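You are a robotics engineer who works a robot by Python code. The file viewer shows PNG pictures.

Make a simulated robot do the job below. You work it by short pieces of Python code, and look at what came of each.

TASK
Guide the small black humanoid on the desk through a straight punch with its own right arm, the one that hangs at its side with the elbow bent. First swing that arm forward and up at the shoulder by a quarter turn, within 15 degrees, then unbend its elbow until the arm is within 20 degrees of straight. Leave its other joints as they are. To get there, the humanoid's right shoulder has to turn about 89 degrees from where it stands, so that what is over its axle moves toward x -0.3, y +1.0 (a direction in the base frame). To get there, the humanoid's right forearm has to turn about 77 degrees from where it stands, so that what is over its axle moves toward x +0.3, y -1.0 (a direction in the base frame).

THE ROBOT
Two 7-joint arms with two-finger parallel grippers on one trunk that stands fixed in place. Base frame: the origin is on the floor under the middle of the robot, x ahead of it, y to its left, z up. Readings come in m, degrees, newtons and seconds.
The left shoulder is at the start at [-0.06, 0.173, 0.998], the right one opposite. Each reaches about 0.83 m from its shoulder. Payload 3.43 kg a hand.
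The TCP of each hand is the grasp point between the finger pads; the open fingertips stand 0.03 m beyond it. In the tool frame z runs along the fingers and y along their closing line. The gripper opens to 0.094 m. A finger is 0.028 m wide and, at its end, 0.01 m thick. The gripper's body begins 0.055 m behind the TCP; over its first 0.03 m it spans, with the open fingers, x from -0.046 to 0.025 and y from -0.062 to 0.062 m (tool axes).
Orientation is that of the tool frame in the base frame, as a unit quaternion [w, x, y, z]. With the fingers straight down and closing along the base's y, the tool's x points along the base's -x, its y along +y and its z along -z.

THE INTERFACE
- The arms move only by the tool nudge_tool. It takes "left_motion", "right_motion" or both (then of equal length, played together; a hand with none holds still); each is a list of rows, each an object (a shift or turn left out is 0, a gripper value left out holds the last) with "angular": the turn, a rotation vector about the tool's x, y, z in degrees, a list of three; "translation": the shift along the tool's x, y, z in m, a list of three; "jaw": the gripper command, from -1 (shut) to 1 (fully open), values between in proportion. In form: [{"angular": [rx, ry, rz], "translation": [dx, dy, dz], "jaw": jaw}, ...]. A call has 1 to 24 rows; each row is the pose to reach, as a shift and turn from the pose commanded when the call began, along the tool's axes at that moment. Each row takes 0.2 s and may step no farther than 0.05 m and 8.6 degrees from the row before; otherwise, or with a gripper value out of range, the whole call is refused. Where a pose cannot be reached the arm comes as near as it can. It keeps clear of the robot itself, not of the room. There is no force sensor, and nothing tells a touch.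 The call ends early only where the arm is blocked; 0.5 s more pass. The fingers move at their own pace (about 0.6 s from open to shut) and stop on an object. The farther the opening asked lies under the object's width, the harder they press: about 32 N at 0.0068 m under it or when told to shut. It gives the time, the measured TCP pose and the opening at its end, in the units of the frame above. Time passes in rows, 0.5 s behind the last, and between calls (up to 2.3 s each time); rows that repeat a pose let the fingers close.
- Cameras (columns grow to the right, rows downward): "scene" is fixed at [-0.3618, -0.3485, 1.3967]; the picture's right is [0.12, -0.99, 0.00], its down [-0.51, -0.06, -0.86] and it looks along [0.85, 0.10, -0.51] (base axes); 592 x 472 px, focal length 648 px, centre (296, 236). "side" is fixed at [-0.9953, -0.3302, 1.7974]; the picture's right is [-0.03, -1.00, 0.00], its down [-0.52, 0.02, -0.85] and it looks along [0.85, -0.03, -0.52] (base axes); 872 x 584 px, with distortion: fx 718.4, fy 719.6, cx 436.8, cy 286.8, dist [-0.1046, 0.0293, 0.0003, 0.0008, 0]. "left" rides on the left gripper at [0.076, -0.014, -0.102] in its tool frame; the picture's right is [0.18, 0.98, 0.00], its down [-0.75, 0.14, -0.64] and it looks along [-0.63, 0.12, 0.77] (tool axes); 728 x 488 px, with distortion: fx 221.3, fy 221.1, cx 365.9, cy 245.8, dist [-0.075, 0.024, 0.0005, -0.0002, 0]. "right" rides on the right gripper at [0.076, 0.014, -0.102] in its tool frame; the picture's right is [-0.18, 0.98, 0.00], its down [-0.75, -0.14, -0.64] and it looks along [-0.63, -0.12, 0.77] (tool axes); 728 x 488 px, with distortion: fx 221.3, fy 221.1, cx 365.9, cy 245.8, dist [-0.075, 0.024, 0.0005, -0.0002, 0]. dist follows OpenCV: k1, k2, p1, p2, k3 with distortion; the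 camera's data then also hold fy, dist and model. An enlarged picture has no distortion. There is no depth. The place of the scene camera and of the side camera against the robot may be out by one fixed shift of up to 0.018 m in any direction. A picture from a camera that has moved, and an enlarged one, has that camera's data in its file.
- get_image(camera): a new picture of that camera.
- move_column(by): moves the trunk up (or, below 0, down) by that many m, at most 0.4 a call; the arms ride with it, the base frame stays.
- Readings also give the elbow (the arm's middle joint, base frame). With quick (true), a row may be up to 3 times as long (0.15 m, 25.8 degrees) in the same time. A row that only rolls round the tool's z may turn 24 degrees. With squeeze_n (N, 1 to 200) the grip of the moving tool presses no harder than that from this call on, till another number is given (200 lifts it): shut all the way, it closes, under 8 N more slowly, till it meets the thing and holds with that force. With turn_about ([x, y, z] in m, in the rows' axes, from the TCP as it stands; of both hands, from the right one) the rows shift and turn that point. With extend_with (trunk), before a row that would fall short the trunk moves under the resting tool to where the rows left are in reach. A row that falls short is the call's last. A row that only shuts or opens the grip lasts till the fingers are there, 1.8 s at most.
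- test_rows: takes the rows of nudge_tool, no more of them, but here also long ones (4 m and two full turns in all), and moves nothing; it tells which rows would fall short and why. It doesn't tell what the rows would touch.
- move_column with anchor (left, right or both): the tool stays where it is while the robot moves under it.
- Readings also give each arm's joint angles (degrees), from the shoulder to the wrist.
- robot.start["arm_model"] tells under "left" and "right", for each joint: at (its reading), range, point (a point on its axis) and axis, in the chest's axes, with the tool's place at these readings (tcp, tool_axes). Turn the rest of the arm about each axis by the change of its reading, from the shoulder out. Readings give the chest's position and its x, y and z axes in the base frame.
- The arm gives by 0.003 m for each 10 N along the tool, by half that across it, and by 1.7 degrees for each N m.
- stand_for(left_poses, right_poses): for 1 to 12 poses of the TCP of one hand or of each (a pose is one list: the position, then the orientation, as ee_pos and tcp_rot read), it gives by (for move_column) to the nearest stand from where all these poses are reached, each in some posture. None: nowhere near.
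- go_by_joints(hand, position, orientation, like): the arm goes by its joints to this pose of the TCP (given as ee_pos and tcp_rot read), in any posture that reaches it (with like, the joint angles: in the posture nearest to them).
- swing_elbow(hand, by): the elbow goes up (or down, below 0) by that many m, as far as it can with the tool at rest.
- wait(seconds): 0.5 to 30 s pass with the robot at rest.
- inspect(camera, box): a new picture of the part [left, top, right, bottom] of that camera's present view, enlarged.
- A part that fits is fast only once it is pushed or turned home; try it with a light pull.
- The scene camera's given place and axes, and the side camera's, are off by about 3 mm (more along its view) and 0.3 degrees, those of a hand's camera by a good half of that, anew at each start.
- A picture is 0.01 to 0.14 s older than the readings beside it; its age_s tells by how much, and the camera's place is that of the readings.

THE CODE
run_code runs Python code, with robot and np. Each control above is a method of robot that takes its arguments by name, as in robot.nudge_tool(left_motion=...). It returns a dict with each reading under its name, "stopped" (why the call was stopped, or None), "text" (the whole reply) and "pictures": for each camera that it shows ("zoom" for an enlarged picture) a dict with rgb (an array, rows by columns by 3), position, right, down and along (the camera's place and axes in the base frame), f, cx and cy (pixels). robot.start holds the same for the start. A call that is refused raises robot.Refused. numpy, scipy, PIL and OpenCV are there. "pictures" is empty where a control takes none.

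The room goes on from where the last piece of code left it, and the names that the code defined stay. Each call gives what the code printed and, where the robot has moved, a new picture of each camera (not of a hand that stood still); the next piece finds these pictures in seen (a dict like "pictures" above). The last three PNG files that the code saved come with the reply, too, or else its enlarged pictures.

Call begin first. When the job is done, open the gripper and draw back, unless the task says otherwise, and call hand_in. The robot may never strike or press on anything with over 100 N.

Request:
begin()

```text
The code runs in /workdir/runs/start0.
time_s: 0.0
left_ee_pos: [0.2924, -0.0535, 1.0956]
left_tcp_rot: [0.0, 0.001, 1.0, 0.0]
left_grip_width: 0.0939
left_joint angles: [-47.8, 22.0, -0.2, 81.2, -19.7, 86.3, 49.1]
left_elbow: [0.0877, 0.165, 1.2888]
right_ee_pos: [0.0265, -0.4323, 1.1898]
right_tcp_rot: [0.0, 0.0, 1.0, -0.001]
right_grip_width: 0.0942
right_joint angles: [55.7, -31.7, -6.3, 92.2, -5.1, 97.6, -64.9]
right_elbow: [-0.0925, -0.1686, 1.3198]
trunk travel left (down, up): [-0.275, 0.06]
chest position: [-0.0894, -0.0007, 1.0017]
chest axes: [[0.9891, 0.0002, -0.1472], [-0.0002, 1.0, 0.0], [0.1472, 0.0, 0.9891]]
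at 0 s; pictures: scene, right, left, side
```

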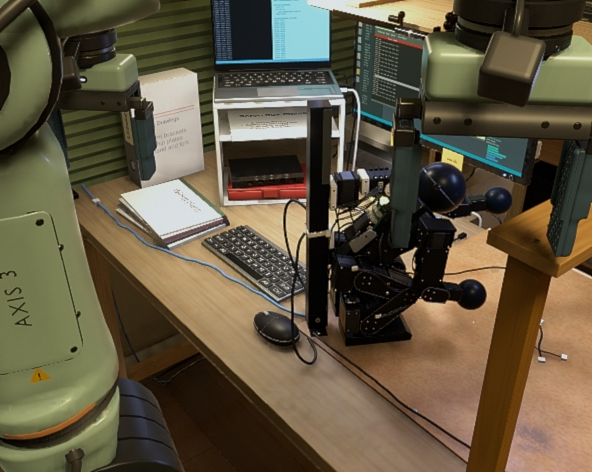

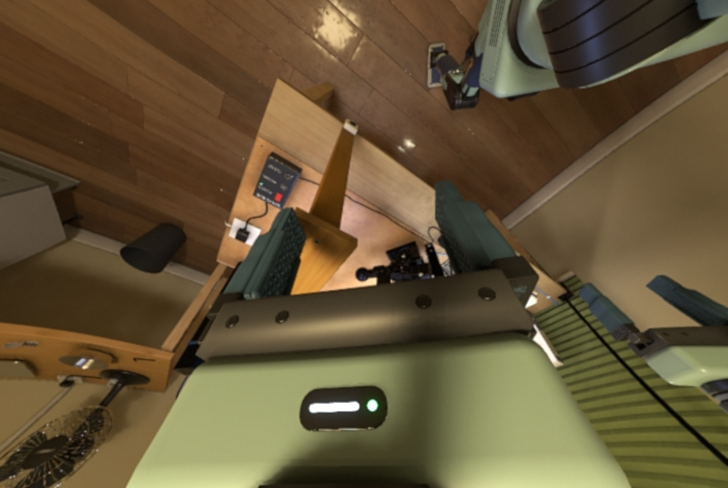

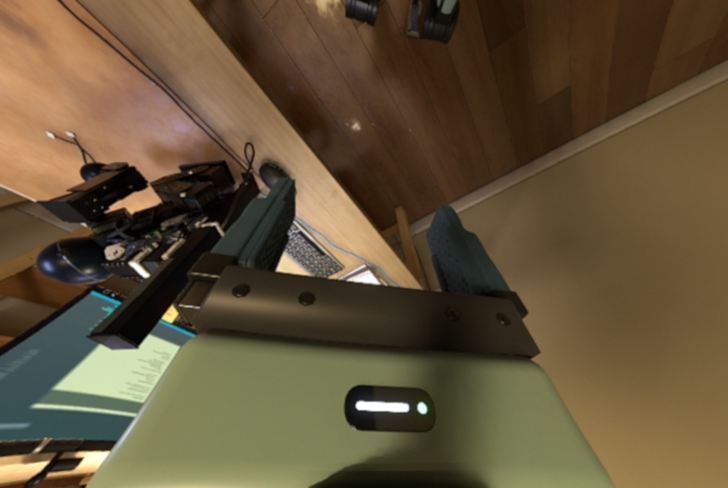

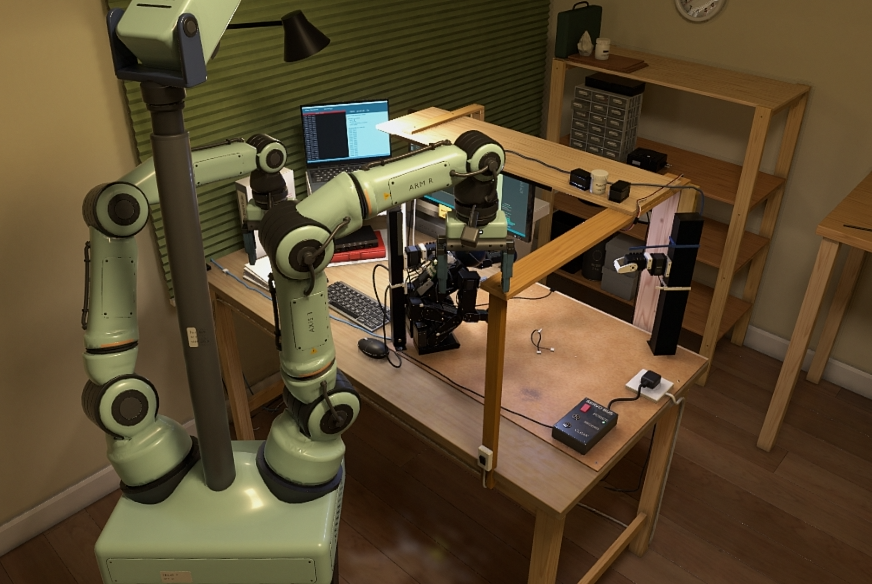

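```python
from PIL import Image
import cv2, json
print(robot.start.keys())
print(robot.start["arm_model"])
for k,p in robot.start['pictures'].items():
    print(k,{a:b for a,b in p.items() if a!='rgb'})
r=robot.inspect(camera="scene",box=[290,130,530,370])
Image.fromarray(r['pictures']['zoom']['rgb']).save('a.png')
print({a:b for a,b in r['pictures']['zoom'].items() if a!='rgb'})
r=robot.inspect(camera="side",box=[370,210,530,370])
Image.fromarray(r['pictures']['zoom']['rgb']).save('b.png')
r=robot.inspect(camera="left",box=[20,100,300,360])
Image.fromarray(r['pictures']['zoom']['rgb']).save('c.png')
```

```text
dict_keys(['stopped', 'text', 'time_s', 'left_ee_pos', 'left_tcp_rot', 'left_grip_width', 'left_joint angles', 'left_elbow', 'right_ee_pos', 'right_tcp_rot', 'right_grip_width', 'right_joint angles', 'right_elbow', 'trunk travel left (down, up)', 'chest position', 'chest axes', 'pictures', 'arm_model'])
{'left': {'at': [-47.83, 21.98, -0.16, 81.16, -19.69, 86.35, 49.11], 'range': [[-129.0, 129.0], [-84.0, 118.0], [-147.0, 147.0], [2.0, 147.0], [-164.0, 164.0], [-115.0, 115.0], [-172.0, 172.0]], 'point': [[0.03, 0.1192, -0.1485], [0.03, 0.1734, 0.0], [0.0543, 0.179, 0.0935], [0.1332, 0.1645, 0.3074], [0.201, 0.0989, 0.3451], [0.3337, -0.0537, 0.3518], [0.344, -0.0537, 0.2826]], 'axis': [[0.0, 0.3429, 0.9394], [0.7412, 0.6306, -0.2302], [-0.2512, -0.0574, -0.9662], [0.7395, 0.6328, -0.2299], [-0.6558, 0.7542, -0.0333], [0.7475, 0.6548, 0.1113], [-0.1473, 0.0, 0.9891]], 'slides': [False, False, False, False, False, False, False], 'tcp': [0.3639, -0.0537, 0.149], 'tool_axes': [[-0.9891, -0.0002, -0.1473], [-0.0002, 1.0, -0.0001], [0.1473, 0.0, -0.9891]]}, 'right': {'at': [55.71, -31.66, -6.3, 92.21, -5.13, 97.57, -64.86], 'range': [[-129.0, 129.0], [-84.0, 118.0], [-147.0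, 147.0], [2.0, 147.0], [-164.0, 164.0], [-115.0, 115.0], [-172.0, 172.0]], 'point': [[0.03, -0.1192, -0.1485], [0.03, -0.1734, 0.0], [0.0014, -0.1623, 0.0917], [-0.0516, -0.1679, 0.3139], [-0.0238, -0.2505, 0.3661], [0.0566, -0.4321, 0.4051], [0.0669, -0.4321, 0.3358]], 'axis': [[0.0, 0.3429, -0.9394], [0.8262, 0.5292, 0.1932], [-0.2957, 0.1154, 0.9483], [0.8738, 0.4338, 0.2197], [0.3971, -0.8974, 0.1924], [0.8954, 0.4248, 0.1332], [0.1472, -0.0001, -0.9891]], 'slides': [False, False, False, False, False, False, False], 'tcp': [0.0868, -0.4322, 0.2023], 'tool_axes': [[-0.9891, 0.0001, -0.1472], [0.0001, 1.0, -0.0001], [0.1472, -0.0001, -0.9891]]}}
scene {'position': array([-0.3618, -0.3485,  1.3967]), 'right': array([ 0.1158, -0.9933,  0.    ]), 'down': array([-0.5067, -0.0591, -0.8601]), 'along': array([ 0.8543,  0.0996, -0.5101]), 'f': 648.4, 'cx': 296.0, 'cy': 236.0, 'age_s': 0.039}
right {'position': array([-0.0495, -0.4173,  1.2924]), 'right': array([1.844e-01, 9.828e-01, 4.000e-04]), 'down': array([ 0.7524, -0.1414,  0.6435]), 'along': array([ 0.6325, -0.1183, -0.7656]), 'f': 221.3, 'cx': 365.9, 'cy': 245.8, 'fy': 221.1, 'dist': array([-0.075 ,  0.024 ,  0.0005, -0.0002,  0.    ]), 'model': 'radial', 'age_s': 0.04}
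left {'position': array([ 0.2166, -0.0671,  1.1995]), 'right': array([-1.836e-01,  9.830e-01, -5.000e-04]), 'down': array([0.754 , 0.1412, 0.6416]), 'along': array([ 0.6308,  0.1175, -0.767 ]), 'f': 221.3, 'cx': 365.9, 'cy': 245.8, 'fy': 221.1, 'dist': array([-0.075 ,  0.024 ,  0.0005, -0.0002,  0.    ]), 'model': 'radial', 'age_s': 0.035}
side {'position': array([-0.9953, -0.3302,  1.7974]), 'right': array([-0.0329, -0.9995,  0.    ]), 'down': array([-0.5246,  0.0172, -0.8512]), 'along': array([ 0.8507, -0.028 , -0.5249]), 'f': 718.4, 'cx': 436.8, 'cy': 286.8, 'fy': 719.6, 'dist': array([-0.1046,  0.0293,  0.0003,  0.0008,  0.    ]), 'model': 'radial', 'age_s': 0.016}
{'position': array([-0.3618, -0.3485,  1.3967]), 'right': array([ 0.1158, -0.9933,  0.    ]), 'down': array([-0.5067, -0.0591, -0.8601]), 'along': array([ 0.8543,  0.0996, -0.5101]), 'f': 1275.2, 'cx': 71.8, 'cy': 208.5, 'age_s': 0.039}
at 0 s; pictures: a.png, b.png, c.png
```

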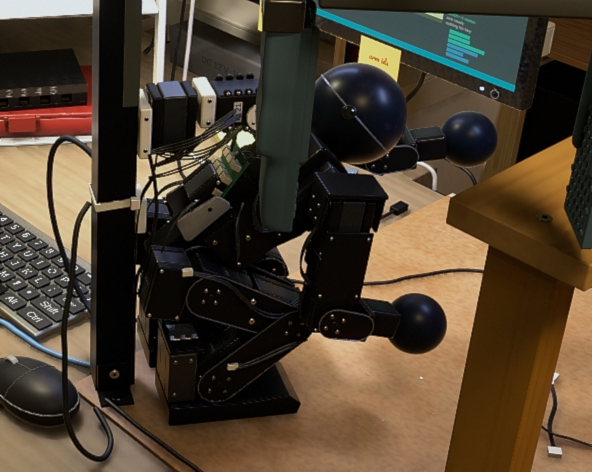

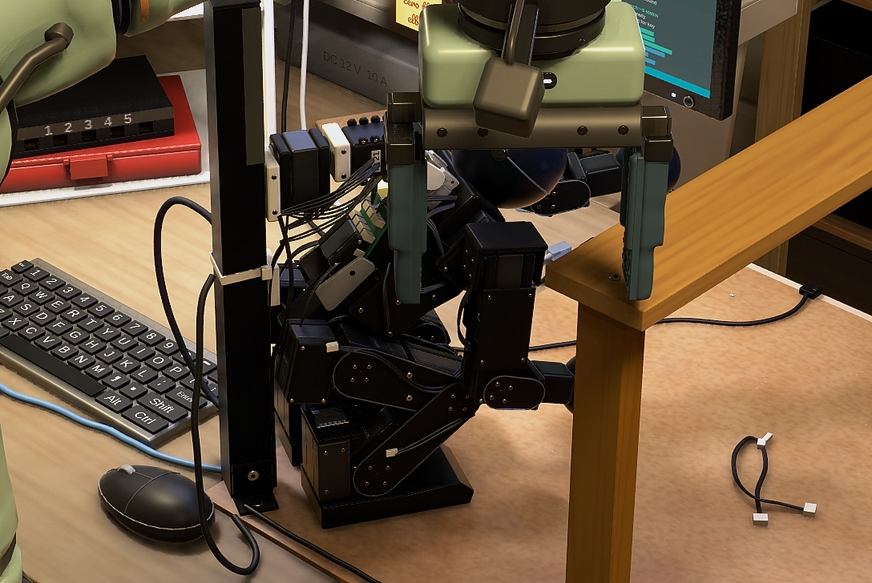

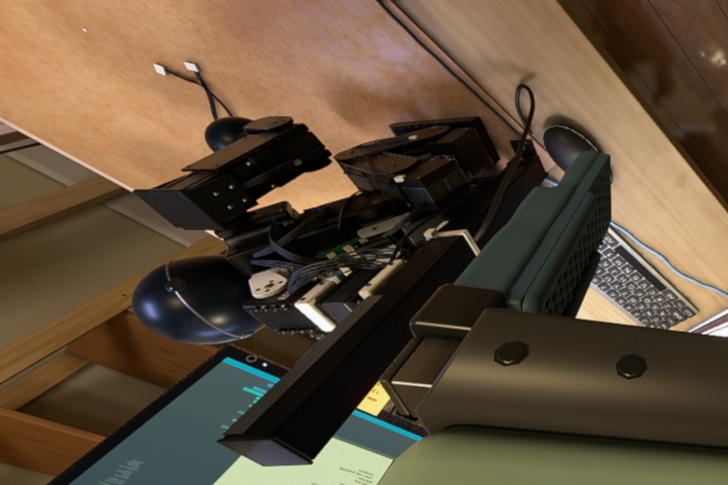

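```python
from scipy.spatial.transform import Rotation as Rot
def ray(p,u,v):
    fx=p['f']; fy=p.get('fy',fx)
    if p.get('dist') is not None:
        K=np.array([[fx,0,p['cx']],[0,fy,p['cy']],[0,0,1.]])
        x,y=cv2.undistortPointsIter(np.array([[[u,v]]],float),K,np.array(p['dist'],float),None,None,(3,100,1e-9))[0,0]
    else:
        x=(u-p['cx'])/fx; y=(v-p['cy'])/fy
    d=x*np.array(p['right'])+y*np.array(p['down'])+np.array(p['along'])
    return np.array(p['position']),d/np.linalg.norm(d)
def tri(obs):
    A=np.zeros((3,3));b=np.zeros(3);R=[]
    for p,u,v in obs:
        o,d=ray(p,u,v);M=np.eye(3)-np.outer(d,d);A+=M;b+=M@o;R.append((o,M))
    X=np.linalg.solve(A,b)
    return X.round(4),[round(float(np.linalg.norm(M@(X-o))),4) for o,M in R]
def proj(p,X):
    X=np.atleast_2d(X)-np.array(p['position'])
    x=X@p['right'];y=X@p['down'];z=X@p['along']
    x=x/z;y=y/z
    if p.get('dist') is not None:
        k1,k2,p1,p2,k3=p['dist'];r2=x*x+y*y;k=1+k1*r2+k2*r2**2+k3*r2**3
        x,y=x*k+2*p1*x*y+p2*(r2+2*x*x),y*k+p1*(r2+2*y*y)+2*p2*x*y
    return np.c_[p['cx']+p['f']*x,p['cy']+p.get('fy',p['f'])*y]
def atz(p,u,v,z):
    o,d=ray(p,u,v);return (o+d*(z-o[2])/d[2]).round(4)
Z={}
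def zoom(cam,box,name,gamma=0.65):
    r=robot.inspect(camera=cam,box=box);p=r['pictures']['zoom'];Z[name]=p
    im=((p['rgb']/255.)**gamma*255).astype(np.uint8)
    Image.fromarray(im).save(name+'.png');return p
S0=robot.start['pictures']
zoom('scene',[390,190,500,320],'sc0')
zoom('left',[25,140,165,240],'l0')
zoom('right',[340,220,460,300],'r0')
print('fist',tri([(S0['scene'],471,294),(S0['right'],362,274)]))
print('head',tri([(S0['scene'],441,187),(S0['left'],69,260)]))
```

```text
fist (array([ 0.4216, -0.5138,  0.849 ]), [0.0032, 0.0032])
head (array([ 0.5092, -0.4605,  0.9746]), [0.0, 0.0])
at 0 s; pictures: sc0.png, l0.png, r0.png
```

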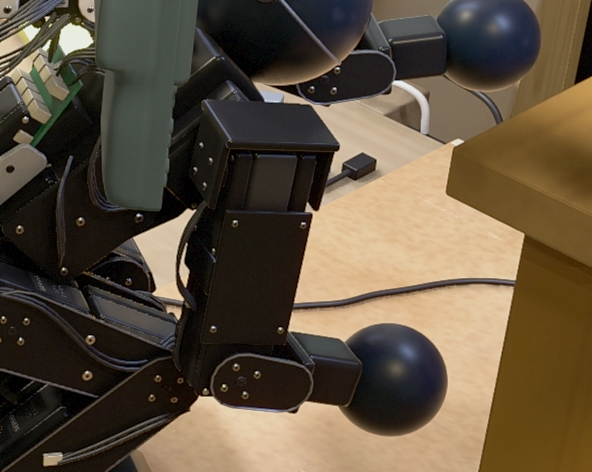

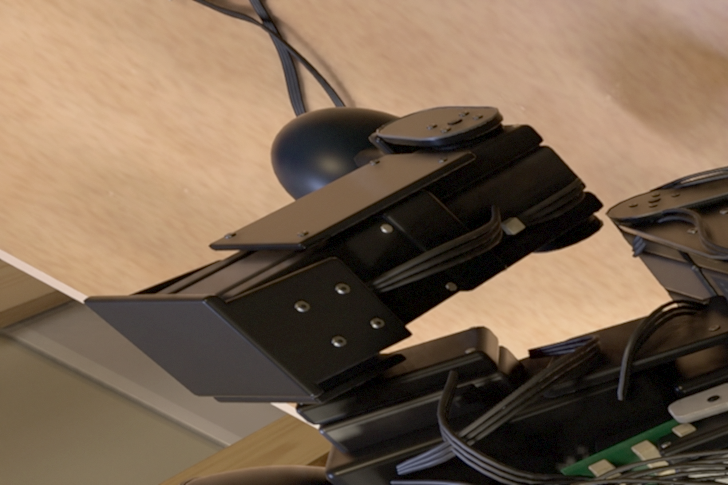

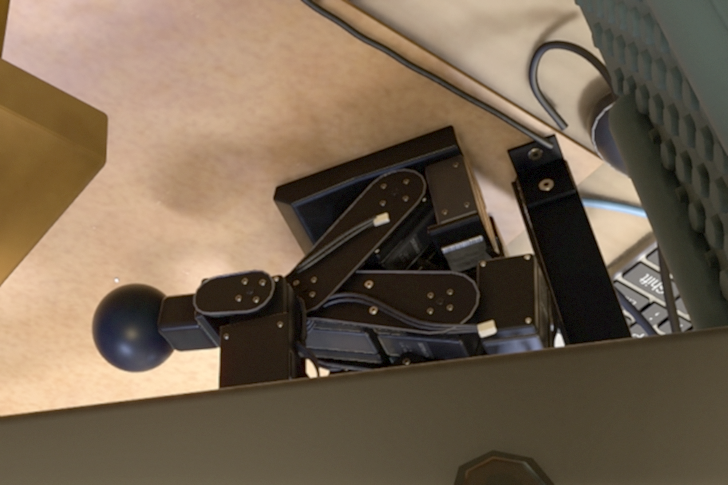

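```python
sc,l0,r0=Z['sc0'],Z['l0'],Z['r0']
print('elbow',tri([(sc,241,381),(r0,247,291),(l0,453,123)]))
print('scr RL',tri([(sc,213,329),(r0,281,324),(l0,443,162)]))
print('scr FL',tri([(sc,281,331),(r0,226,337),(l0,376,161)]))
print('scr RU',tri([(sc,234,224),(l0,301,234)]))
print('scr FU',tri([(sc,302,226),(l0,229,236)]))
print('cap RI',tri([(sc,203,102),(l0,320,400)]))
print('cap FI',tri([(sc,308,107),(l0,195,398)]))
print('cap FO',tri([(sc,339,147),(l0,85,298)]))
print('cap RO',tri([(sc,231,140),(l0,215,296)]))
print('fist',tri([(sc,394,380),(r0,136,327),(l0,335,158)]))
print('beam corner',tri([(sc,448,150),(r0,107,113)]))
zoom('side',[440,160,720,380],'sd1',0.9)
zoom('right',[220,90,460,300],'r1',0.9)
zoom('scene',[440,150,592,330],'sc1',0.9)
```

```text
elbow (array([ 0.4133, -0.455 ,  0.8453]), [0.0042, 0.0041, 0.002])
scr RL (array([ 0.4159, -0.4412,  0.8674]), [0.0037, 0.0033, 0.0018])
scr FL (array([ 0.4227, -0.4683,  0.8638]), [0.0036, 0.0032, 0.0027])
scr RU (array([ 0.4197, -0.4417,  0.9153]), [0.0019, 0.0019])
scr FU (array([ 0.4271, -0.4685,  0.9117]), [0.0019, 0.0019])
cap RI (array([ 0.4558, -0.4286,  0.9478]), [0.0021, 0.0021])
cap FI (array([ 0.4652, -0.4704,  0.9436]), [0.0015, 0.0015])
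cap FO (array([ 0.4339, -0.4791,  0.9431]), [0.0025, 0.0025])
cap RO (array([ 0.4235, -0.4368,  0.9481]), [0.0036, 0.0036])
fist (array([ 0.4417, -0.5177,  0.8323]), [0.0021, 0.0019, 0.0011])
beam corner (array([ 0.0482, -0.4393,  1.1649]), [0.0023, 0.0023])
at 0 s; pictures: sd1.png, r1.png, sc1.png
```

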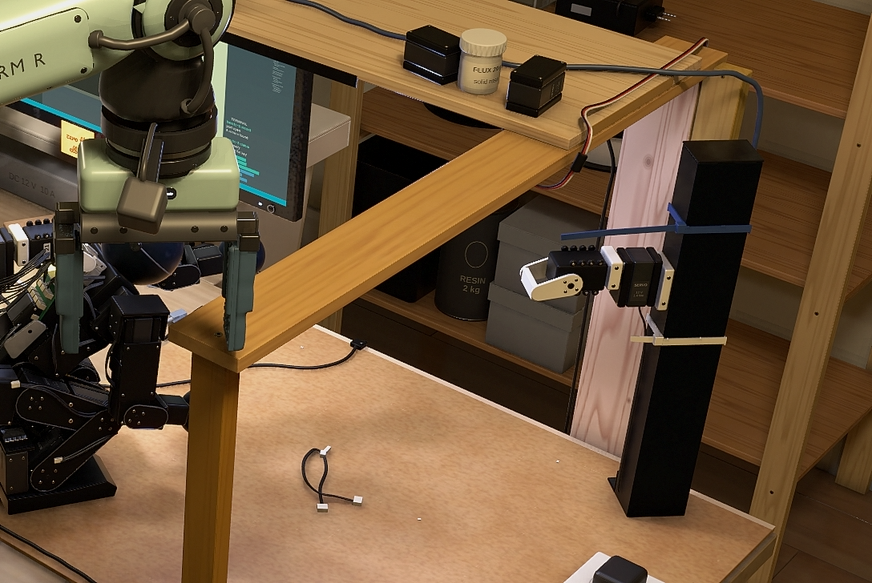

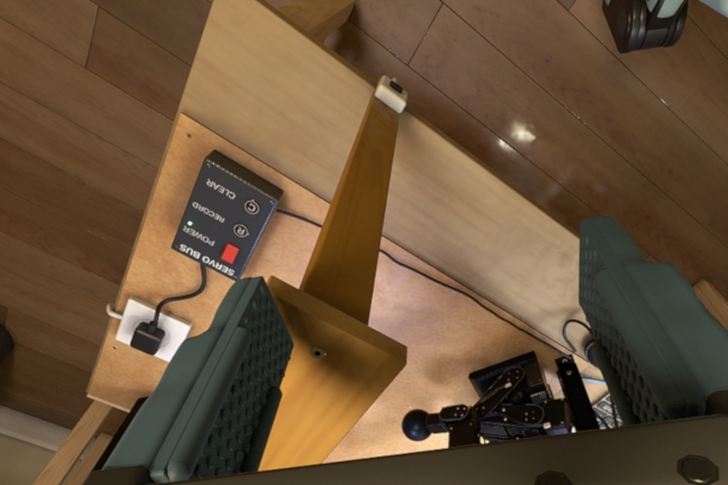

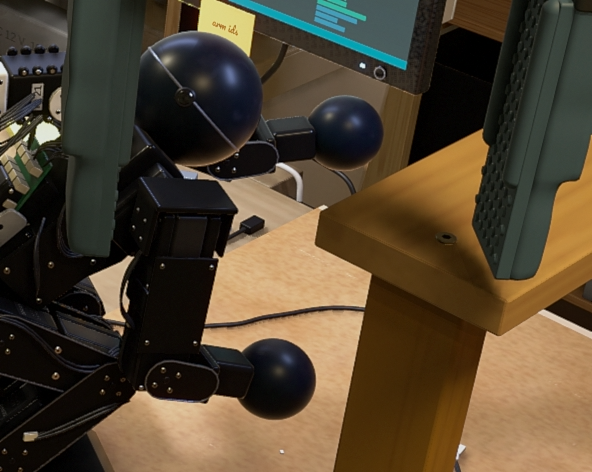

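```python
sd1,r1,sc1=Z['sd1'],Z['r1'],Z['sc1']
print('screw',tri([(sd1,219,334),(sc1,447,238),(r1,318,353)]))
print('cornerL',tri([(sd1,168,325),(sc1,320,210),(r1,407,347)]))
print('cornerF',tri([(sd1,240,357),(sc1,500,305),(r1,270,277)]))
print('post bracket',tri([(S0['side'],484,452),(r1,397,88)]))
print('red button',tri([(S0['side'],586,408),(r1,231,254)]))
print('plug',tri([(S0['side'],650,378),(r1,147,338)]))
print('black post top',tri([(S0['scene'],319,103),(S0['left'],113,341)]))
print('mouse',tri([(S0['scene'],276,328),(S0['left'],272,172),(S0['side'],373,348)]))
print('cable end',tri([(S0['scene'],564,356),(S0['left'],50,135),(S0['side'],552,349)]))
for z in (1.0,1.05,1.1,1.15):
    print(z,[atz(sd1,u,v,z) for u,v in [(168,325),(240,357),(505,130),(580,150)]], [atz(S0['side'],u,v,z) for u,v in [(378,126),(633,213),(690,181),(436,108)]])
```

```text
screw (array([ 0.051 , -0.4736,  1.1555]), [0.0037, 0.0023, 0.002])
cornerL (array([ 0.0495, -0.4395,  1.163 ]), [0.0028, 0.0025, 0.0025])
cornerF (array([ 0.0202, -0.4815,  1.1548]), [0.0019, 0.0021, 0.0005])
post bracket (array([ 0.0428, -0.4601,  0.7679]), [0.0015, 0.0015])
red button (array([ 0.1805, -0.6967,  0.7567]), [0.0025, 0.0025])
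plug (array([ 0.2783, -0.8669,  0.7562]), [0.0022, 0.0022])
black post top (array([ 0.4724, -0.2819,  1.1029]), [0.0043, 0.0043])
mouse (array([ 0.4185, -0.2246,  0.7588]), [0.0039, 0.0019, 0.0054])
cable end (array([ 0.4318, -0.6646,  0.7343]), [0.0042, 0.0001, 0.0041])
1.0 [array([ 0.3119, -0.4656,  1.    ]), array([ 0.2611, -0.5188,  1.    ]), array([ 0.6703, -0.8289,  1.    ]), array([ 0.6234, -0.8907,  1.    ])] [array([ 1.3273, -0.2095,  1.    ]), array([ 0.6401, -0.887 ,  1.    ]), array([ 0.843 , -1.1077,  1.    ]), array([ 1.5145, -0.4098,  1.    ])]
1.05 [array([ 0.23  , -0.4571,  1.05  ]), array([ 0.1823, -0.5069,  1.05  ]), array([ 0.5658, -0.7977,  1.05  ]), array([ 0.5219, -0.8556,  1.05  ])] [array([ 1.1816, -0.217 ,  1.05  ]), array([ 0.5376, -0.852 ,  1.05  ]), array([ 0.7277, -1.0589,  1.05  ]), array([ 1.3571, -0.4048,  1.05  ])]
1.1 [array([ 0.148 , -0.4486,  1.1   ]), array([ 0.1036, -0.4951,  1.1   ]), array([ 0.4614, -0.7664,  1.1   ]), array([ 0.4204, -0.8204,  1.1   ])] [array([ 1.036 , -0.2246,  1.1   ]), array([ 0.435 , -0.8171,  1.1   ]), array([ 0.6125, -1.0102,  1.1   ]), array([ 1.1997, -0.3998,  1.1   ])]
1.15 [array([ 0.066 , -0.4401,  1.15  ]), array([ 0.0248, -0.4833,  1.15  ]), array([ 0.357 , -0.7351,  1.15  ]), array([ 0.3189, -0.7853,  1.15  ])] [array([ 0.8904, -0.2322,  1.15  ]), array([ 0.3325, -0.7822,  1.15  ]), array([ 0.4972, -0.9614,  1.15  ]), array([ 1.0424, -0.3948,  1.15  ])]
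at 0 s; pictures: none, as the robot has not moved
```

```python
def q2R(q): return Rot.from_quat([q[1],q[2],q[3],q[0]]).as_matrix()
def R2q(R):
    q=Rot.from_matrix(R).as_quat(); return [float(q[3]),float(q[0]),float(q[1]),float(q[2])]
ST=dict(robot.start)
CMD={h:(np.array(ST[h+'_ee_pos']),q2R(ST[h+'_tcp_rot'])) for h in('left','right')}
def upd(r,show=True):
    global ST
    ST={**ST,**{k:v for k,v in r.items() if k!='pictures'}}
    if show:
        print('stopped',r.get('stopped'),'| t',r.get('time_s'))
        for k in ('right_ee_pos','right_tcp_rot','right_grip_width','right_joint angles','right_elbow','chest position'): print('  ',k,ST[k])
    return r
def mkrows(hand,poses,jaw=None):
    p0,R0=CMD[hand];rows=[]
    for p,R in poses:
        row={'translation':[float(a) for a in R0.T@(p-p0)],'angular':[float(a) for a in Rot.from_matrix(R0.T@R).as_rotvec(degrees=True)]}
        if jaw is not None: row['jaw']=jaw
        rows.append(row)
    return rows
def interp(p0,R0,p,R,ds=0.025,da=6):
    rv=Rot.from_matrix(R0.T@R).as_rotvec()
    n=max(1,int(np.ceil(max(np.linalg.norm(p-p0)/ds,np.degrees(np.linalg.norm(rv))/da))))
    return [(p0+(p-p0)*i/n,R0@Rot.from_rotvec(rv*i/n).as_matrix()) for i in range(1,n+1)]
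def play(hand,poses,jaw=None,show=True,**kw):
    for i in range(0,len(poses),24):
        ch=poses[i:i+24]
        r=robot.nudge_tool(**{hand+'_motion':mkrows(hand,ch,jaw)},**kw)
        upd(r,False)
        if r['stopped']:
            CMD[hand]=(np.array(r[hand+'_ee_pos']),q2R(r[hand+'_tcp_rot']));print(r['text']);return r
        CMD[hand]=ch[-1]
    upd(r,show);return r
def goto(hand,p,R=None,ds=0.025,da=6,**kw):
    p0,R0=CMD[hand]
    return play(hand,interp(p0,R0,np.array(p,float),R0 if R is None else R,ds,da),**kw)
AM=robot.start['arm_model']
def fk(q,hand='right',st=None):
    st=st or ST;m=AM[hand]
    C=np.array(st['chest axes']).T;c=np.array(st['chest position'])
    R=np.eye(3);t=np.zeros(3);P=[];A=[]
    for i in range(7):
        pt=np.array(m['point'][i]);ax=np.array(m['axis'][i]);ax=ax/np.linalg.norm(ax)
        P.append(c+C@(R@pt+t));A.append(C@R@ax)
        Ri=Rot.from_rotvec(ax*np.radians(q[i]-m['at'][i])).as_matrix()
        t=t+R@(pt-Ri@pt);R=R@Ri
    return c+C@(R@np.array(m['tcp'])+t),C@R@np.array(m['tool_axes']).T,np.array(P),np.array(A)
print(fk(ST['right_joint angles']))
r=goto('right',CMD['right'][0]+[0,0,0.06])
print(r['text'])
print(fk(ST['right_joint angles'])[0])
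```

```text
(array([ 0.02632241, -0.43264415,  1.1892518 ]), array([[-9.99985926e-01, -9.81395454e-04,  7.52470908e-04],
       [-9.63490154e-04,  9.99999544e-01, -9.85659564e-05],
       [-7.52336936e-04, -1.42372766e-04, -9.99986364e-01]]), array([[-0.08156236, -0.119894  ,  0.85040265],
       [-0.05969232, -0.174094  ,  0.997284  ],
       [-0.07452658, -0.16294768,  1.09218173],
       [-0.09433703, -0.16843168,  1.319756  ],
       [-0.05915562, -0.25098829,  1.36737231],
       [ 0.02614938, -0.43254447,  1.39428665],
       [ 0.02618887, -0.43254437,  1.32422587]]), array([[-1.38344610e-01,  3.42890953e-01, -9.29136025e-01],
       [ 8.45443810e-01,  5.29504556e-01,  6.95413685e-02],
       [-1.53342626e-01,  1.15877419e-01,  9.81345339e-01],
       [ 8.96451542e-01,  4.34131876e-01,  8.88222114e-02],
       [ 4.21286666e-01, -8.97168900e-01,  1.32708712e-01],
       [ 9.05118649e-01,  4.25143815e-01,  6.14383823e-04],
       [ 7.52475927e-04, -9.85666138e-05, -9.99993034e-01]]))
stopped None | t 1.1
   right_ee_pos [0.0251, -0.4316, 1.2497]
   right_tcp_rot [0.0, 0.0, 1.0, -0.002]
   right_grip_width 0.0942
   right_joint angles [54.7, -27.9, -6.2, 76.4, -5.4, 109.6, -65.0]
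   right_elbow [-0.0858, -0.1877, 1.3215]
   chest position [-0.0893, -0.0007, 1.0017]
time_s: 1.1
left_ee_pos: [0.2925, -0.0535, 1.0955]
left_tcp_rot: [0.0, 0.001, 1.0, 0.0]
left_grip_width: 0.0939
left_joint angles: [-47.8, 22.0, -0.2, 81.2, -19.7, 86.3, 49.1]
left_elbow: [0.0877, 0.165, 1.2888]
right_ee_pos: [0.0251, -0.4316, 1.2497]
right_tcp_rot: [0.0, 0.0, 1.0, -0.002]
right_grip_width: 0.0942
right_joint angles: [54.7, -27.9, -6.2, 76.4, -5.4, 109.6, -65.0]
right_elbow: [-0.0858, -0.1877, 1.3215]
right joints allow a turn about the tool's z of: [270.0, -130.0]
trunk travel left (down, up): [-0.275, 0.06]
chest position: [-0.0893, -0.0007, 1.0017]
chest axes: [[0.9891, 0.0, -0.1472], [0.0, 1.0, 0.0], [0.1472, 0.0, 0.9891]]
[ 0.02573506 -0.4327589   1.24864201]
at 1 s; pictures: scene, right, side
```

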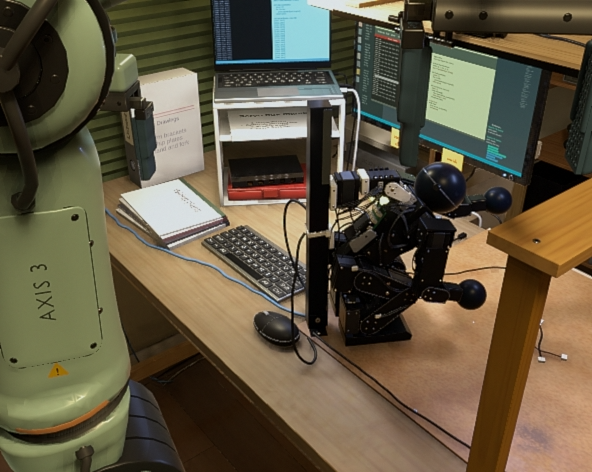

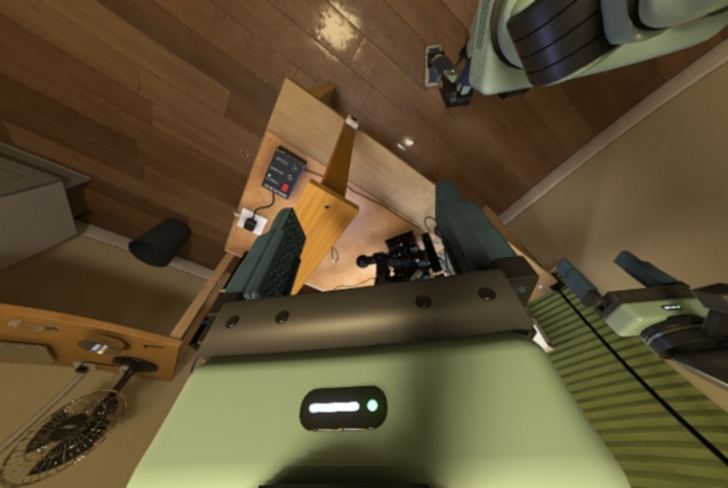

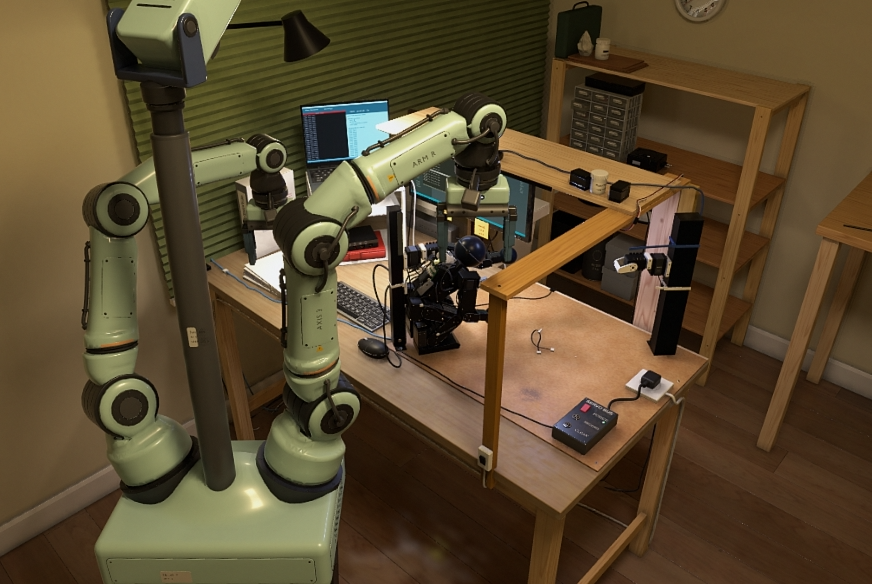

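```python
S1=dict(seen)
zoom('scene',[300,140,520,360],'ref_sc')
zoom('side',[380,220,520,360],'ref_sd')
zoom('scene',[390,160,500,270],'ref_sc2')
print('screw',tri([(S1['side'],510,280),(S1['scene'],536,241),(S1['right'],326,207),(r1,318,353)]))
```

```text
screw (array([ 0.054 , -0.4795,  1.1564]), [0.0118, 0.0058, 0.0027, 0.004])
at 1 s; pictures: ref_sc.png, ref_sd.png, ref_sc2.png
```

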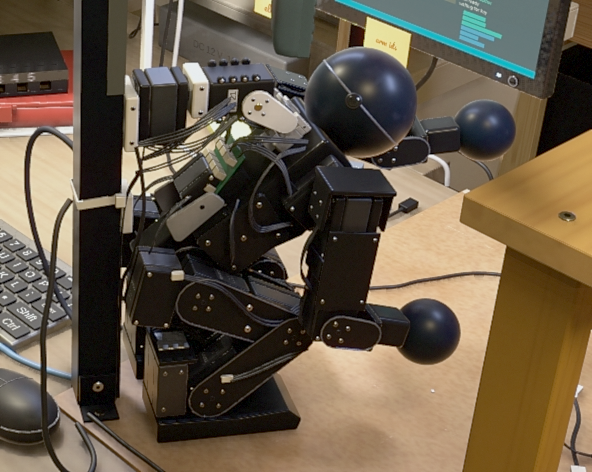

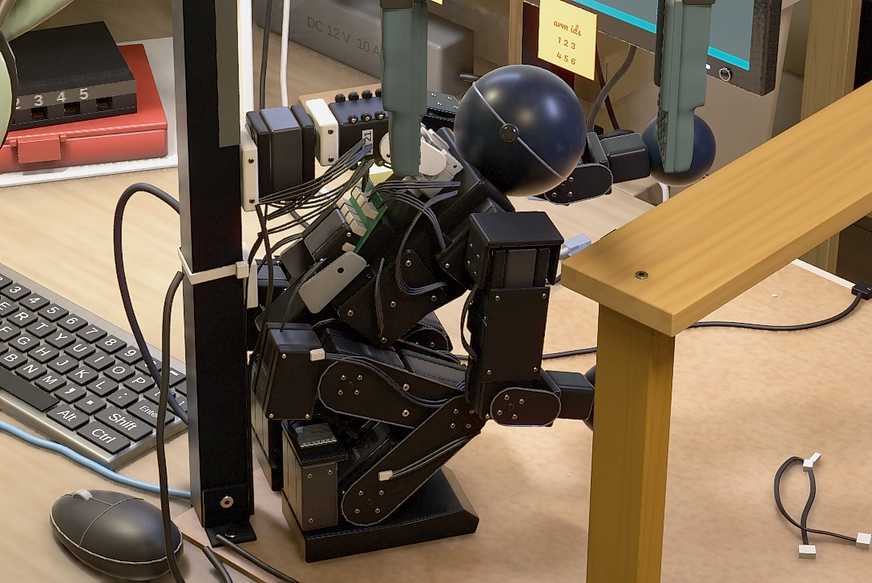

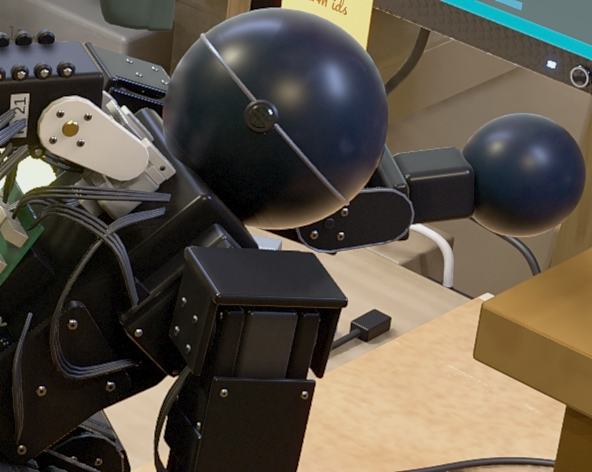

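```python
from scipy.optimize import least_squares
UP=np.array([0,0,1.]);F=np.array([0.26,-0.966,0]);F/=np.linalg.norm(F);L=np.cross(UP,F)
Rg=np.c_[UP,F,L]
def rz(a): return Rot.from_euler('z',a,degrees=True).as_matrix()
def ry(a): return Rot.from_euler('y',a,degrees=True).as_matrix()
def rx(a): return Rot.from_euler('x',a,degrees=True).as_matrix()
def boxd(X,c,R,h):
    d=np.abs((X-c)@R)-h
    return np.linalg.norm(np.maximum(d,0),axis=1)+np.minimum(d.max(1),0)
R45=rz(-45)
e1,e2=R45[:,0],R45[:,1]
OBS={'post':(np.array([0.051,-0.474,0.9]),R45,np.array([0.022,0.025,0.26])),
 'beam':(np.array([0.035,-0.46,1.15])+e1*0.32,R45,np.array([0.325,0.03,0.015])),
 'shelf':(np.array([0.31,-0.775,1.165])+e1*0.13+e2*0.4,R45,np.array([0.135,0.41,0.02])),
 'desk':(np.array([0.03,-0.46,0.70])+e1*0.33+e2*0.3,R45,np.array([0.34,0.7,0.04])),
 'bpost':(np.array([0.47,-0.283,0.92]),rz(15),np.array([0.025,0.025,0.19])),
 'body':(np.array([0.515,-0.39,0.87]),rz(15),np.array([0.065,0.11,0.14]))}
def seg(a,b,r,n=8): return [(*(a+(b-a)*t),r) for t in np.linspace(0,1,n)]
def armsph(q,hand='right'):
    p,R,P,A=fk(q,hand)
    S={'upper':seg(P[1],P[3],0.058),'elbow':seg(P[3]-A[3]*0.03,P[3]+A[3]*0.03,0.062,3),'fore':seg(P[4],P[5],0.052)+seg(P[3],P[4],0.055,2),
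       'wrist':seg(P[5]-A[5]*0.025,P[5]+A[5]*0.025,0.05,3)+seg(P[5],p-R[:,2]*0.11,0.05,3),
       'hand':seg(p+R@[-0.01,-0.045,-0.085],p+R@[-0.01,0.045,-0.085],0.04,4)+seg(p+R@[0.07,0.014,-0.11],p+R@[0.04,0.014,-0.14],0.035,2),
       'fing':seg(p+R@[0,-0.055,-0.05],p+R@[0,-0.052,0.02],0.015,4)+seg(p+R@[0,0.055,-0.05],p+R@[0,0.052,0.02],0.015,4)}
    return {k:np.array(v) for k,v in S.items()}
def clear(q,skip=(),n=3):
    out=[]
    for k,S in armsph(q).items():
        for o,(c,R,h) in OBS.items():
            if (k,o) in skip: continue
            out.append((round(float((boxd(S[:,:3],c,R,h)-S[:,3]).min()),3),k,o))
    return sorted(out)[:n]
SK=(('fing','body'),('hand','body'))
RNG=np.array(AM['right']['range'])
def swivel(q):
    p,R,P,A=fk(q);u=P[5]-P[1];u/=np.linalg.norm(u)
    a=UP-u*(u@UP);a/=np.linalg.norm(a);b=np.cross(a,u)
    e=P[3]-P[1];return np.degrees(np.arctan2(e@b,e@a))
def ik(p,R,sw,q0):
    def res(q):
        pp,RR,_,_=fk(q)
        return np.r_[(pp-p)*10,Rot.from_matrix(R.T@RR).as_rotvec(),np.radians(swivel(q)-sw)*0.3]
    s=least_squares(res,np.clip(q0,RNG[:,0]+1.01,RNG[:,1]-1.01),bounds=(RNG[:,0]+1,RNG[:,1]-1),x_scale=50)
    return s.x,float(np.linalg.norm(s.fun))
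qn=np.array(ST['right_joint angles']);print(swivel(qn),clear(qn))
G0=np.array([0.434,-0.450,0.888]);SH=np.array([0.44,-0.452,0.928])
keys={'pre':(G0-0.07*L,Rg),'g0':(G0,Rg),'g1':(SH+0.04*F,Rg@rz(-89)),'f0':(SH+0.085*F+0.05*UP,Rg),'f1':(SH+0.135*F,Rg@rz(80)),'post':(SH+0.135*F-0.06*L,Rg@rz(80))}
for sw in (0,20,40,60):
    q=np.array([20,20,0,90,60,60,60.])
    for k,(p,R) in keys.items():
        q,e=ik(p,R,sw,q);print(sw,k,q.round(0),round(e,3),fk(q)[2][3].round(2),clear(q,SK,2))
```

```text
-9.86202633183713 [(0.049, 'fing', 'beam'), (0.054, 'fing', 'post'), (0.129, 'hand', 'beam')]
0 pre [ 50.  33.  -8. 106. 107.  84.  19.] 0.0 [ 0.1  -0.41  1.16] [(-0.044, 'elbow', 'beam'), (-0.04, 'elbow', 'post')]
0 g0 [ 38.  37. -12.  99. 115.  79.  22.] 0.0 [ 0.13 -0.39  1.15] [(-0.002, 'elbow', 'beam'), (0.001, 'elbow', 'post')]
0 g1 [ 40.  35. -12.  90. 111.  76. -57.] 0.0 [ 0.12 -0.39  1.15] [(-0.011, 'elbow', 'beam'), (-0.007, 'elbow', 'post')]
0 f0 [ 43.  34. -10.  78. 106.  73.  45.] 0.0 [ 0.12 -0.4   1.16] [(-0.021, 'elbow', 'beam'), (-0.017, 'elbow', 'post')]
0 f1 [ 49.  48.  -7.  59. 103.  73. 131.] 0.0 [ 0.13 -0.43  1.08] [(-0.031, 'elbow', 'post'), (-0.001, 'elbow', 'beam')]
0 post [ 56.  44.  -4.  67. 100.  79. 127.] 0.0 [ 0.1  -0.44  1.1 ] [(-0.06, 'elbow', 'post'), (-0.027, 'elbow', 'beam')]
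20 pre [ 26.  40. -40. 106. 119.  99.  25.] 0.0 [ 0.16 -0.37  1.14] [(0.033, 'wrist', 'post'), (0.034, 'elbow', 'beam')]
20 g0 [ 18.  43. -41.  99. 127.  93.  30.] 0.0 [ 0.19 -0.34  1.13] [(0.067, 'fing', 'bpost'), (0.072, 'elbow', 'beam')]
20 g1 [ 20.  41. -42.  90. 124.  89. -50.] 0.0 [ 0.17 -0.35  1.14] [(0.057, 'elbow', 'beam'), (0.061, 'elbow', 'post')]
20 f0 [ 24.  39. -41.  78. 120.  85.  50.] 0.0 [ 0.16 -0.36  1.15] [(0.038, 'elbow', 'beam'), (0.042, 'elbow', 'post')]
20 f1 [ 37.  51. -32.  59. 120.  83. 134.] 0.0 [ 0.16 -0.4   1.07] [(0.011, 'elbow', 'post'), (0.025, 'elbow', 'beam')]
20 post [ 41.  47. -31.  67. 116.  89. 131.] 0.0 [ 0.14 -0.41  1.09] [(-0.012, 'elbow', 'post'), (-0.005, 'elbow', 'beam')]
40 pre [ 12.  52. -62. 106. 133. 113.  35.] 0.0 [ 0.21 -0.32  1.11] [(0.034, 'wrist', 'post'), (0.044, 'fore', 'post')]
40 g0 [  6.  55. -63.  99. 141. 104.  41.] 0.0 [ 0.23 -0.29  1.1 ] [(0.067, 'fing', 'bpost'), (0.082, 'wrist', 'desk')]
40 g1 [  9.  52. -64.  90. 138. 100. -40.] 0.0 [ 0.22 -0.31  1.11] [(0.083, 'wrist', 'body'), (0.103, 'hand', 'desk')]
40 f0 [ 14.  49. -65.  78. 136.  96.  58.] 0.0 [ 0.2  -0.33  1.12] [(0.084, 'wrist', 'body'), (0.087, 'fore', 'beam')]
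40 f1 [ 29.  58. -55.  59. 137.  91. 141.] 0.0 [ 0.19 -0.38  1.05] [(0.052, 'elbow', 'post'), (0.066, 'elbow', 'beam')]
40 post [ 32.  54. -55.  67. 133.  99. 137.] 0.0 [ 0.17 -0.39  1.07] [(0.034, 'elbow', 'post'), (0.043, 'elbow', 'beam')]
60 pre [  9.  55. -68. 107. 137. 114.  39.] 0.083 [ 0.22 -0.3   1.1 ] [(0.034, 'wrist', 'post'), (0.045, 'fore', 'post')]
60 g0 [  0.  69. -79.  99. 158. 112.  55.] 0.0 [ 0.25 -0.25  1.04] [(0.067, 'fing', 'bpost'), (0.078, 'wrist', 'desk')]
60 g1 [  4.  65. -81.  90. 155. 108. -28.] 0.0 [ 0.24 -0.27  1.06] [(0.083, 'wrist', 'body'), (0.103, 'hand', 'desk')]
60 f0 [ 10.  61. -83.  78. 153. 103.  69.] 0.0 [ 0.23 -0.3   1.07] [(0.084, 'wrist', 'body'), (0.089, 'wrist', 'beam')]
60 f1 [ 24.  66. -75.  59. 154.  97. 149.] 0.0 [ 0.21 -0.36  1.02] [(0.087, 'elbow', 'post'), (0.096, 'upper', 'post')]
60 post [ 26.  64. -74.  67. 152. 106. 146.] 0.0 [ 0.2  -0.37  1.03] [(0.074, 'elbow', 'post'), (0.086, 'upper', 'post')]
at 1 s; pictures: none, as the robot has not moved
```

```python
OBS['lefthand']=(np.array([0.27,-0.03,1.22]),np.eye(3),np.array([0.09,0.095,0.17]))
from scipy.optimize import minimize
Rv=Rg@ry(10)
print(Rv[:,2])
qv,e=ik(G0-0.06*L+0.03*UP,Rv,35,np.array([12,52,-62,106,133,105,35.]));print(qv.round(1),e,clear(qv))
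def pathcl(W,n=8):
    o=[]
    for a,b in zip(W[:-1],W[1:]):
        for t in np.linspace(0,1,n+1)[1:]:
            q=a+(b-a)*t;o.append((q,clear(q,n=1)[0]))
    return o
for q,c in pathcl([qn,qv],12): print(q.round(0),fk(q)[0].round(2),fk(q)[1][:,2].round(2),c)
```

```text
[0.95096489 0.25595328 0.17364818]
[ 15.8  47.  -53.4 104.9 133.6 114.   32.8] 0.020589970261331504 [(0.047, 'wrist', 'post'), (0.053, 'fore', 'post'), (0.054, 'fing', 'body')]
[ 51. -22. -10.  79.   6. 110. -57.] [ 0.07 -0.44  1.21] [ 0.11  0.23 -0.97] (-0.002, 'fing', 'beam')
[ 48. -15. -14.  81.  18. 110. -49.] [ 0.11 -0.43  1.18] [ 0.2   0.44 -0.88] (-0.014, 'fing', 'beam')
[ 45.  -9. -18.  84.  29. 111. -41.] [ 0.15 -0.43  1.15] [ 0.28  0.62 -0.74] (-0.019, 'hand', 'beam')
[ 42.  -3. -22.  86.  41. 111. -32.] [ 0.18 -0.42  1.13] [ 0.36  0.74 -0.57] (-0.026, 'hand', 'beam')
[ 38.   3. -26.  88.  53. 111. -24.] [ 0.22 -0.42  1.11] [ 0.44  0.81 -0.39] (-0.041, 'wrist', 'beam')
[ 35.  10. -30.  91.  64. 112. -16.] [ 0.25 -0.42  1.09] [ 0.52  0.83 -0.21] (-0.066, 'fore', 'beam')
[ 32.  16. -34.  93.  76. 112.  -8.] [ 0.29 -0.43  1.07] [ 0.6   0.8  -0.06] (-0.054, 'fore', 'beam')
[ 29.  22. -38.  95.  87. 113.   0.] [ 0.31 -0.43  1.04] [0.69 0.72 0.05] (-0.023, 'fore', 'beam')
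[ 26.  28. -42.  98.  99. 113.   8.] [ 0.34 -0.44  1.02] [0.77 0.62 0.13] (0.008, 'fore', 'beam')
[ 22.  35. -46. 100. 110. 113.  17.] [ 0.36 -0.45  0.98] [0.85 0.51 0.17] (0.035, 'elbow', 'beam')
[ 19.  41. -49. 103. 122. 114.  25.] [ 0.37 -0.46  0.95] [0.91 0.38 0.18] (0.052, 'fore', 'post')
[ 16.  47. -53. 105. 134. 114.  33.] [ 0.38 -0.47  0.92] [0.95 0.25 0.17] (0.047, 'wrist', 'post')
at 1 s; pictures: none, as the robot has not moved
```

```python
Rv=Rg@ry(-10)
qv,e=ik(G0-0.06*L+0.02*UP,Rv,35,np.array([12,52,-62,106,133,105,35.]));print(qv.round(1),e,clear(qv))
def allcl(q):
    S=np.vstack(list(armsph(q).values()))
    return np.array([(boxd(S[:,:3],c,R,h)-S[:,3]).min() for c,R,h in OBS.values()])
def planpath(qa,qb,N=10,marg=0.07,init=None):
    X0=np.array([qa+(qb-qa)*t for t in np.linspace(0,1,N+2)[1:-1]]) if init is None else init
    def res(x):
        W=np.vstack([qa,x.reshape(-1,7),qb])
        r=[np.diff(W,axis=0).ravel()*0.002,np.diff(W,2,axis=0).ravel()*0.004]
        r+= [np.maximum(marg-allcl(q),0)*4 for q in W[1:-1]]
        return np.concatenate(r)
    from scipy.sparse import lil_matrix
    n=len(res(X0.ravel()));J=lil_matrix((n,N*7),dtype=int);no=len(OBS)
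    for i in range(N):
        for j in range(7):
            c=i*7+j
            for k in (i,i+1): J[k*7+j,c]=1
            for k in (i-1,i,i+1):
                if 0<=k<N: J[(N+1)*7+k*7+j,c]=1
            J[(2*N+1)*7+i*no:(2*N+1)*7+(i+1)*no,c]=1
    lo=np.tile(RNG[:,0]+3,N);hi=np.tile(RNG[:,1]-3,N)
    s=least_squares(res,np.clip(X0.ravel(),lo+.1,hi-.1),bounds=(lo,hi),jac_sparsity=J,x_scale=20,max_nfev=40,diff_step=None)
    return np.vstack([qa,s.x.reshape(-1,7),qb])
init=np.array([qn+(qv-qn)*t+np.sin(np.pi*t)*np.array([-30,0,0,0,0,-10,0]) for t in np.linspace(0,1,12)[1:-1]])
import time;t0=time.time()
W=planpath(qn,qv,init=init);print(time.time()-t0)
for q,c in pathcl(W,2): print(q.round(0),fk(q)[0].round(2),fk(q)[1][:,2].round(2),round(swivel(q)),c)
```

```text
[  6.2  43.1 -65.7 107.7 122.5  99.1  37.1] 1.7958208625650314e-10 [(0.043, 'wrist', 'post'), (0.052, 'fore', 'post'), (0.054, 'fing', 'body')]
3.2288615703582764
[ 47. -26.  -5.  76.   1. 107. -62.] [ 0.08 -0.42  1.24] [ 0.13  0.08 -0.99] -14 (0.039, 'fing', 'beam')
[ 40. -24.  -3.  76.   8. 105. -58.] [ 0.14 -0.4   1.24] [ 0.24  0.19 -0.95] -18 (0.068, 'fing', 'beam')
[ 34. -20.  -4.  78.  13. 104. -55.] [ 0.17 -0.38  1.23] [ 0.27  0.31 -0.91] -19 (0.095, 'fing', 'beam')
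[ 28. -17.  -6.  79.  18. 102. -51.] [ 0.2  -0.36  1.21] [ 0.27  0.43 -0.86] -20 (0.099, 'hand', 'beam')
[ 24. -13.  -8.  81.  22. 100. -47.] [ 0.23 -0.35  1.19] [ 0.24  0.54 -0.81] -19 (0.088, 'hand', 'beam')
[ 20.  -9. -11.  83.  26.  99. -43.] [ 0.25 -0.33  1.17] [ 0.2   0.63 -0.75] -18 (0.09, 'hand', 'beam')
[ 17.  -4. -15.  85.  29.  98. -39.] [ 0.27 -0.33  1.14] [ 0.16  0.7  -0.7 ] -16 (0.083, 'wrist', 'beam')
[ 14.   0. -19.  87.  32.  97. -35.] [ 0.28 -0.31  1.11] [ 0.11  0.75 -0.65] -14 (0.07, 'wrist', 'beam')
[ 12.   5. -23.  90.  35.  97. -30.] [ 0.29 -0.31  1.07] [ 0.08  0.8  -0.6 ] -10 (0.064, 'wrist', 'beam')
[  9.  10. -28.  92.  38.  96. -26.] [ 0.3  -0.3   1.04] [ 0.05  0.83 -0.55] -7 (0.07, 'wrist', 'beam')
[  9.  14. -33.  94.  42.  96. -21.] [ 0.3 -0.3  1. ] [ 0.06  0.85 -0.52] -2 (0.071, 'wrist', 'beam')
[  8.  19. -37.  96.  45.  96. -16.] [ 0.3  -0.31  0.97] [ 0.07  0.87 -0.49] 2 (0.069, 'elbow', 'beam')
[  8.  23. -42.  97.  49.  96. -11.] [ 0.29 -0.32  0.94] [ 0.12  0.87 -0.48] 8 (0.067, 'elbow', 'beam')
[  8.  28. -47.  98.  54.  96.  -6.] [ 0.29 -0.33  0.91] [ 0.17  0.86 -0.48] 13 (0.069, 'elbow', 'beam')
[  9.  32. -51.  99.  60.  96.  -1.] [ 0.3  -0.35  0.89] [ 0.26  0.83 -0.49] 18 (0.067, 'fing', 'body')
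[  9.  35. -55.  99.  66.  95.   5.] [ 0.3  -0.37  0.87] [ 0.34  0.79 -0.51] 24 (0.07, 'fing', 'body')
[ 10.  38. -59.  98.  74.  95.  10.] [ 0.31 -0.39  0.86] [ 0.45  0.73 -0.52] 28 (0.068, 'fing', 'body')
[ 10.  41. -62.  98.  81.  95.  16.] [ 0.32 -0.42  0.86] [ 0.55  0.65 -0.53] 32 (0.07, 'fing', 'body')
[ 10.  42. -64.  99.  91.  96.  21.] [ 0.33 -0.44  0.86] [ 0.67  0.56 -0.49] 35 (0.065, 'fing', 'body')
[ 10.  43. -66. 100. 100.  96.  27.] [ 0.35 -0.46  0.87] [ 0.77  0.46 -0.44] 37 (0.062, 'fore', 'post')
[  8.  43. -66. 104. 111.  98.  32.] [ 0.37 -0.46  0.89] [ 0.88  0.37 -0.31] 36 (0.051, 'wrist', 'post')
[  6.  43. -66. 108. 122.  99.  37.] [ 0.38 -0.47  0.91] [ 0.95  0.26 -0.17] 35 (0.043, 'wrist', 'post')
at 1 s; pictures: none, as the robot has not moved
```

```python
def gj(q,hand='right',show=False):
    p,R,_,_=fk(q,hand)
    r=robot.go_by_joints(hand=hand,position=[float(a) for a in p],orientation=R2q(R),like=[float(a) for a in q])
    upd(r,show);CMD[hand]=(p,R)
    qq=np.array(r[hand+'_joint angles'])
    print('t',r['time_s'],r['stopped'],'dq',(qq-q).round(1),'pos',r[hand+'_ee_pos'],(np.array(r[hand+'_ee_pos'])-p).round(4),r['chest position'],clear(qq,n=1) if hand=='right' else '')
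    return r,np.abs(qq-q).max()
for q in W[1:5]:
    r,e=gj(q)
    if r['stopped'] or e>6: break
```

```text
t 2.4 None dq [-0.7  0.1 -0.1 -0.  -0.5 -0.1  0.5] pos [0.1354, -0.3958, 1.2402] [ 0.0003  0.0008 -0.001 ] [-0.0897, -0.0006, 1.0013] [(0.068, 'fing', 'beam')]
t 3.5 None dq [ 0.1  0.   0.1  0.1 -0.2 -0.   0.1] pos [0.2039, -0.3613, 1.2145] [0.0004 0.0002 0.    ] [-0.0894, -0.0007, 1.0021] [(0.099, 'hand', 'beam')]
t 4.6 None dq [ 3.3  0.   2.6 -0.1  0.5  0.2 -0.5] pos [0.2523, -0.3341, 1.1691] [0.0002 0.0005 0.0004] [-0.0897, -0.0007, 1.0014] [(0.09, 'hand', 'beam')]
t 5.6 None dq [ 9.7  0.1  9.6 -0.  -0.2 -0.   0.2] pos [0.2828, -0.3128, 1.105] [-0.0005  0.0007 -0.0012] [-0.0897, -0.0006, 1.0014] [(0.069, 'wrist', 'beam')]
at 6 s; pictures: scene, right, side
```

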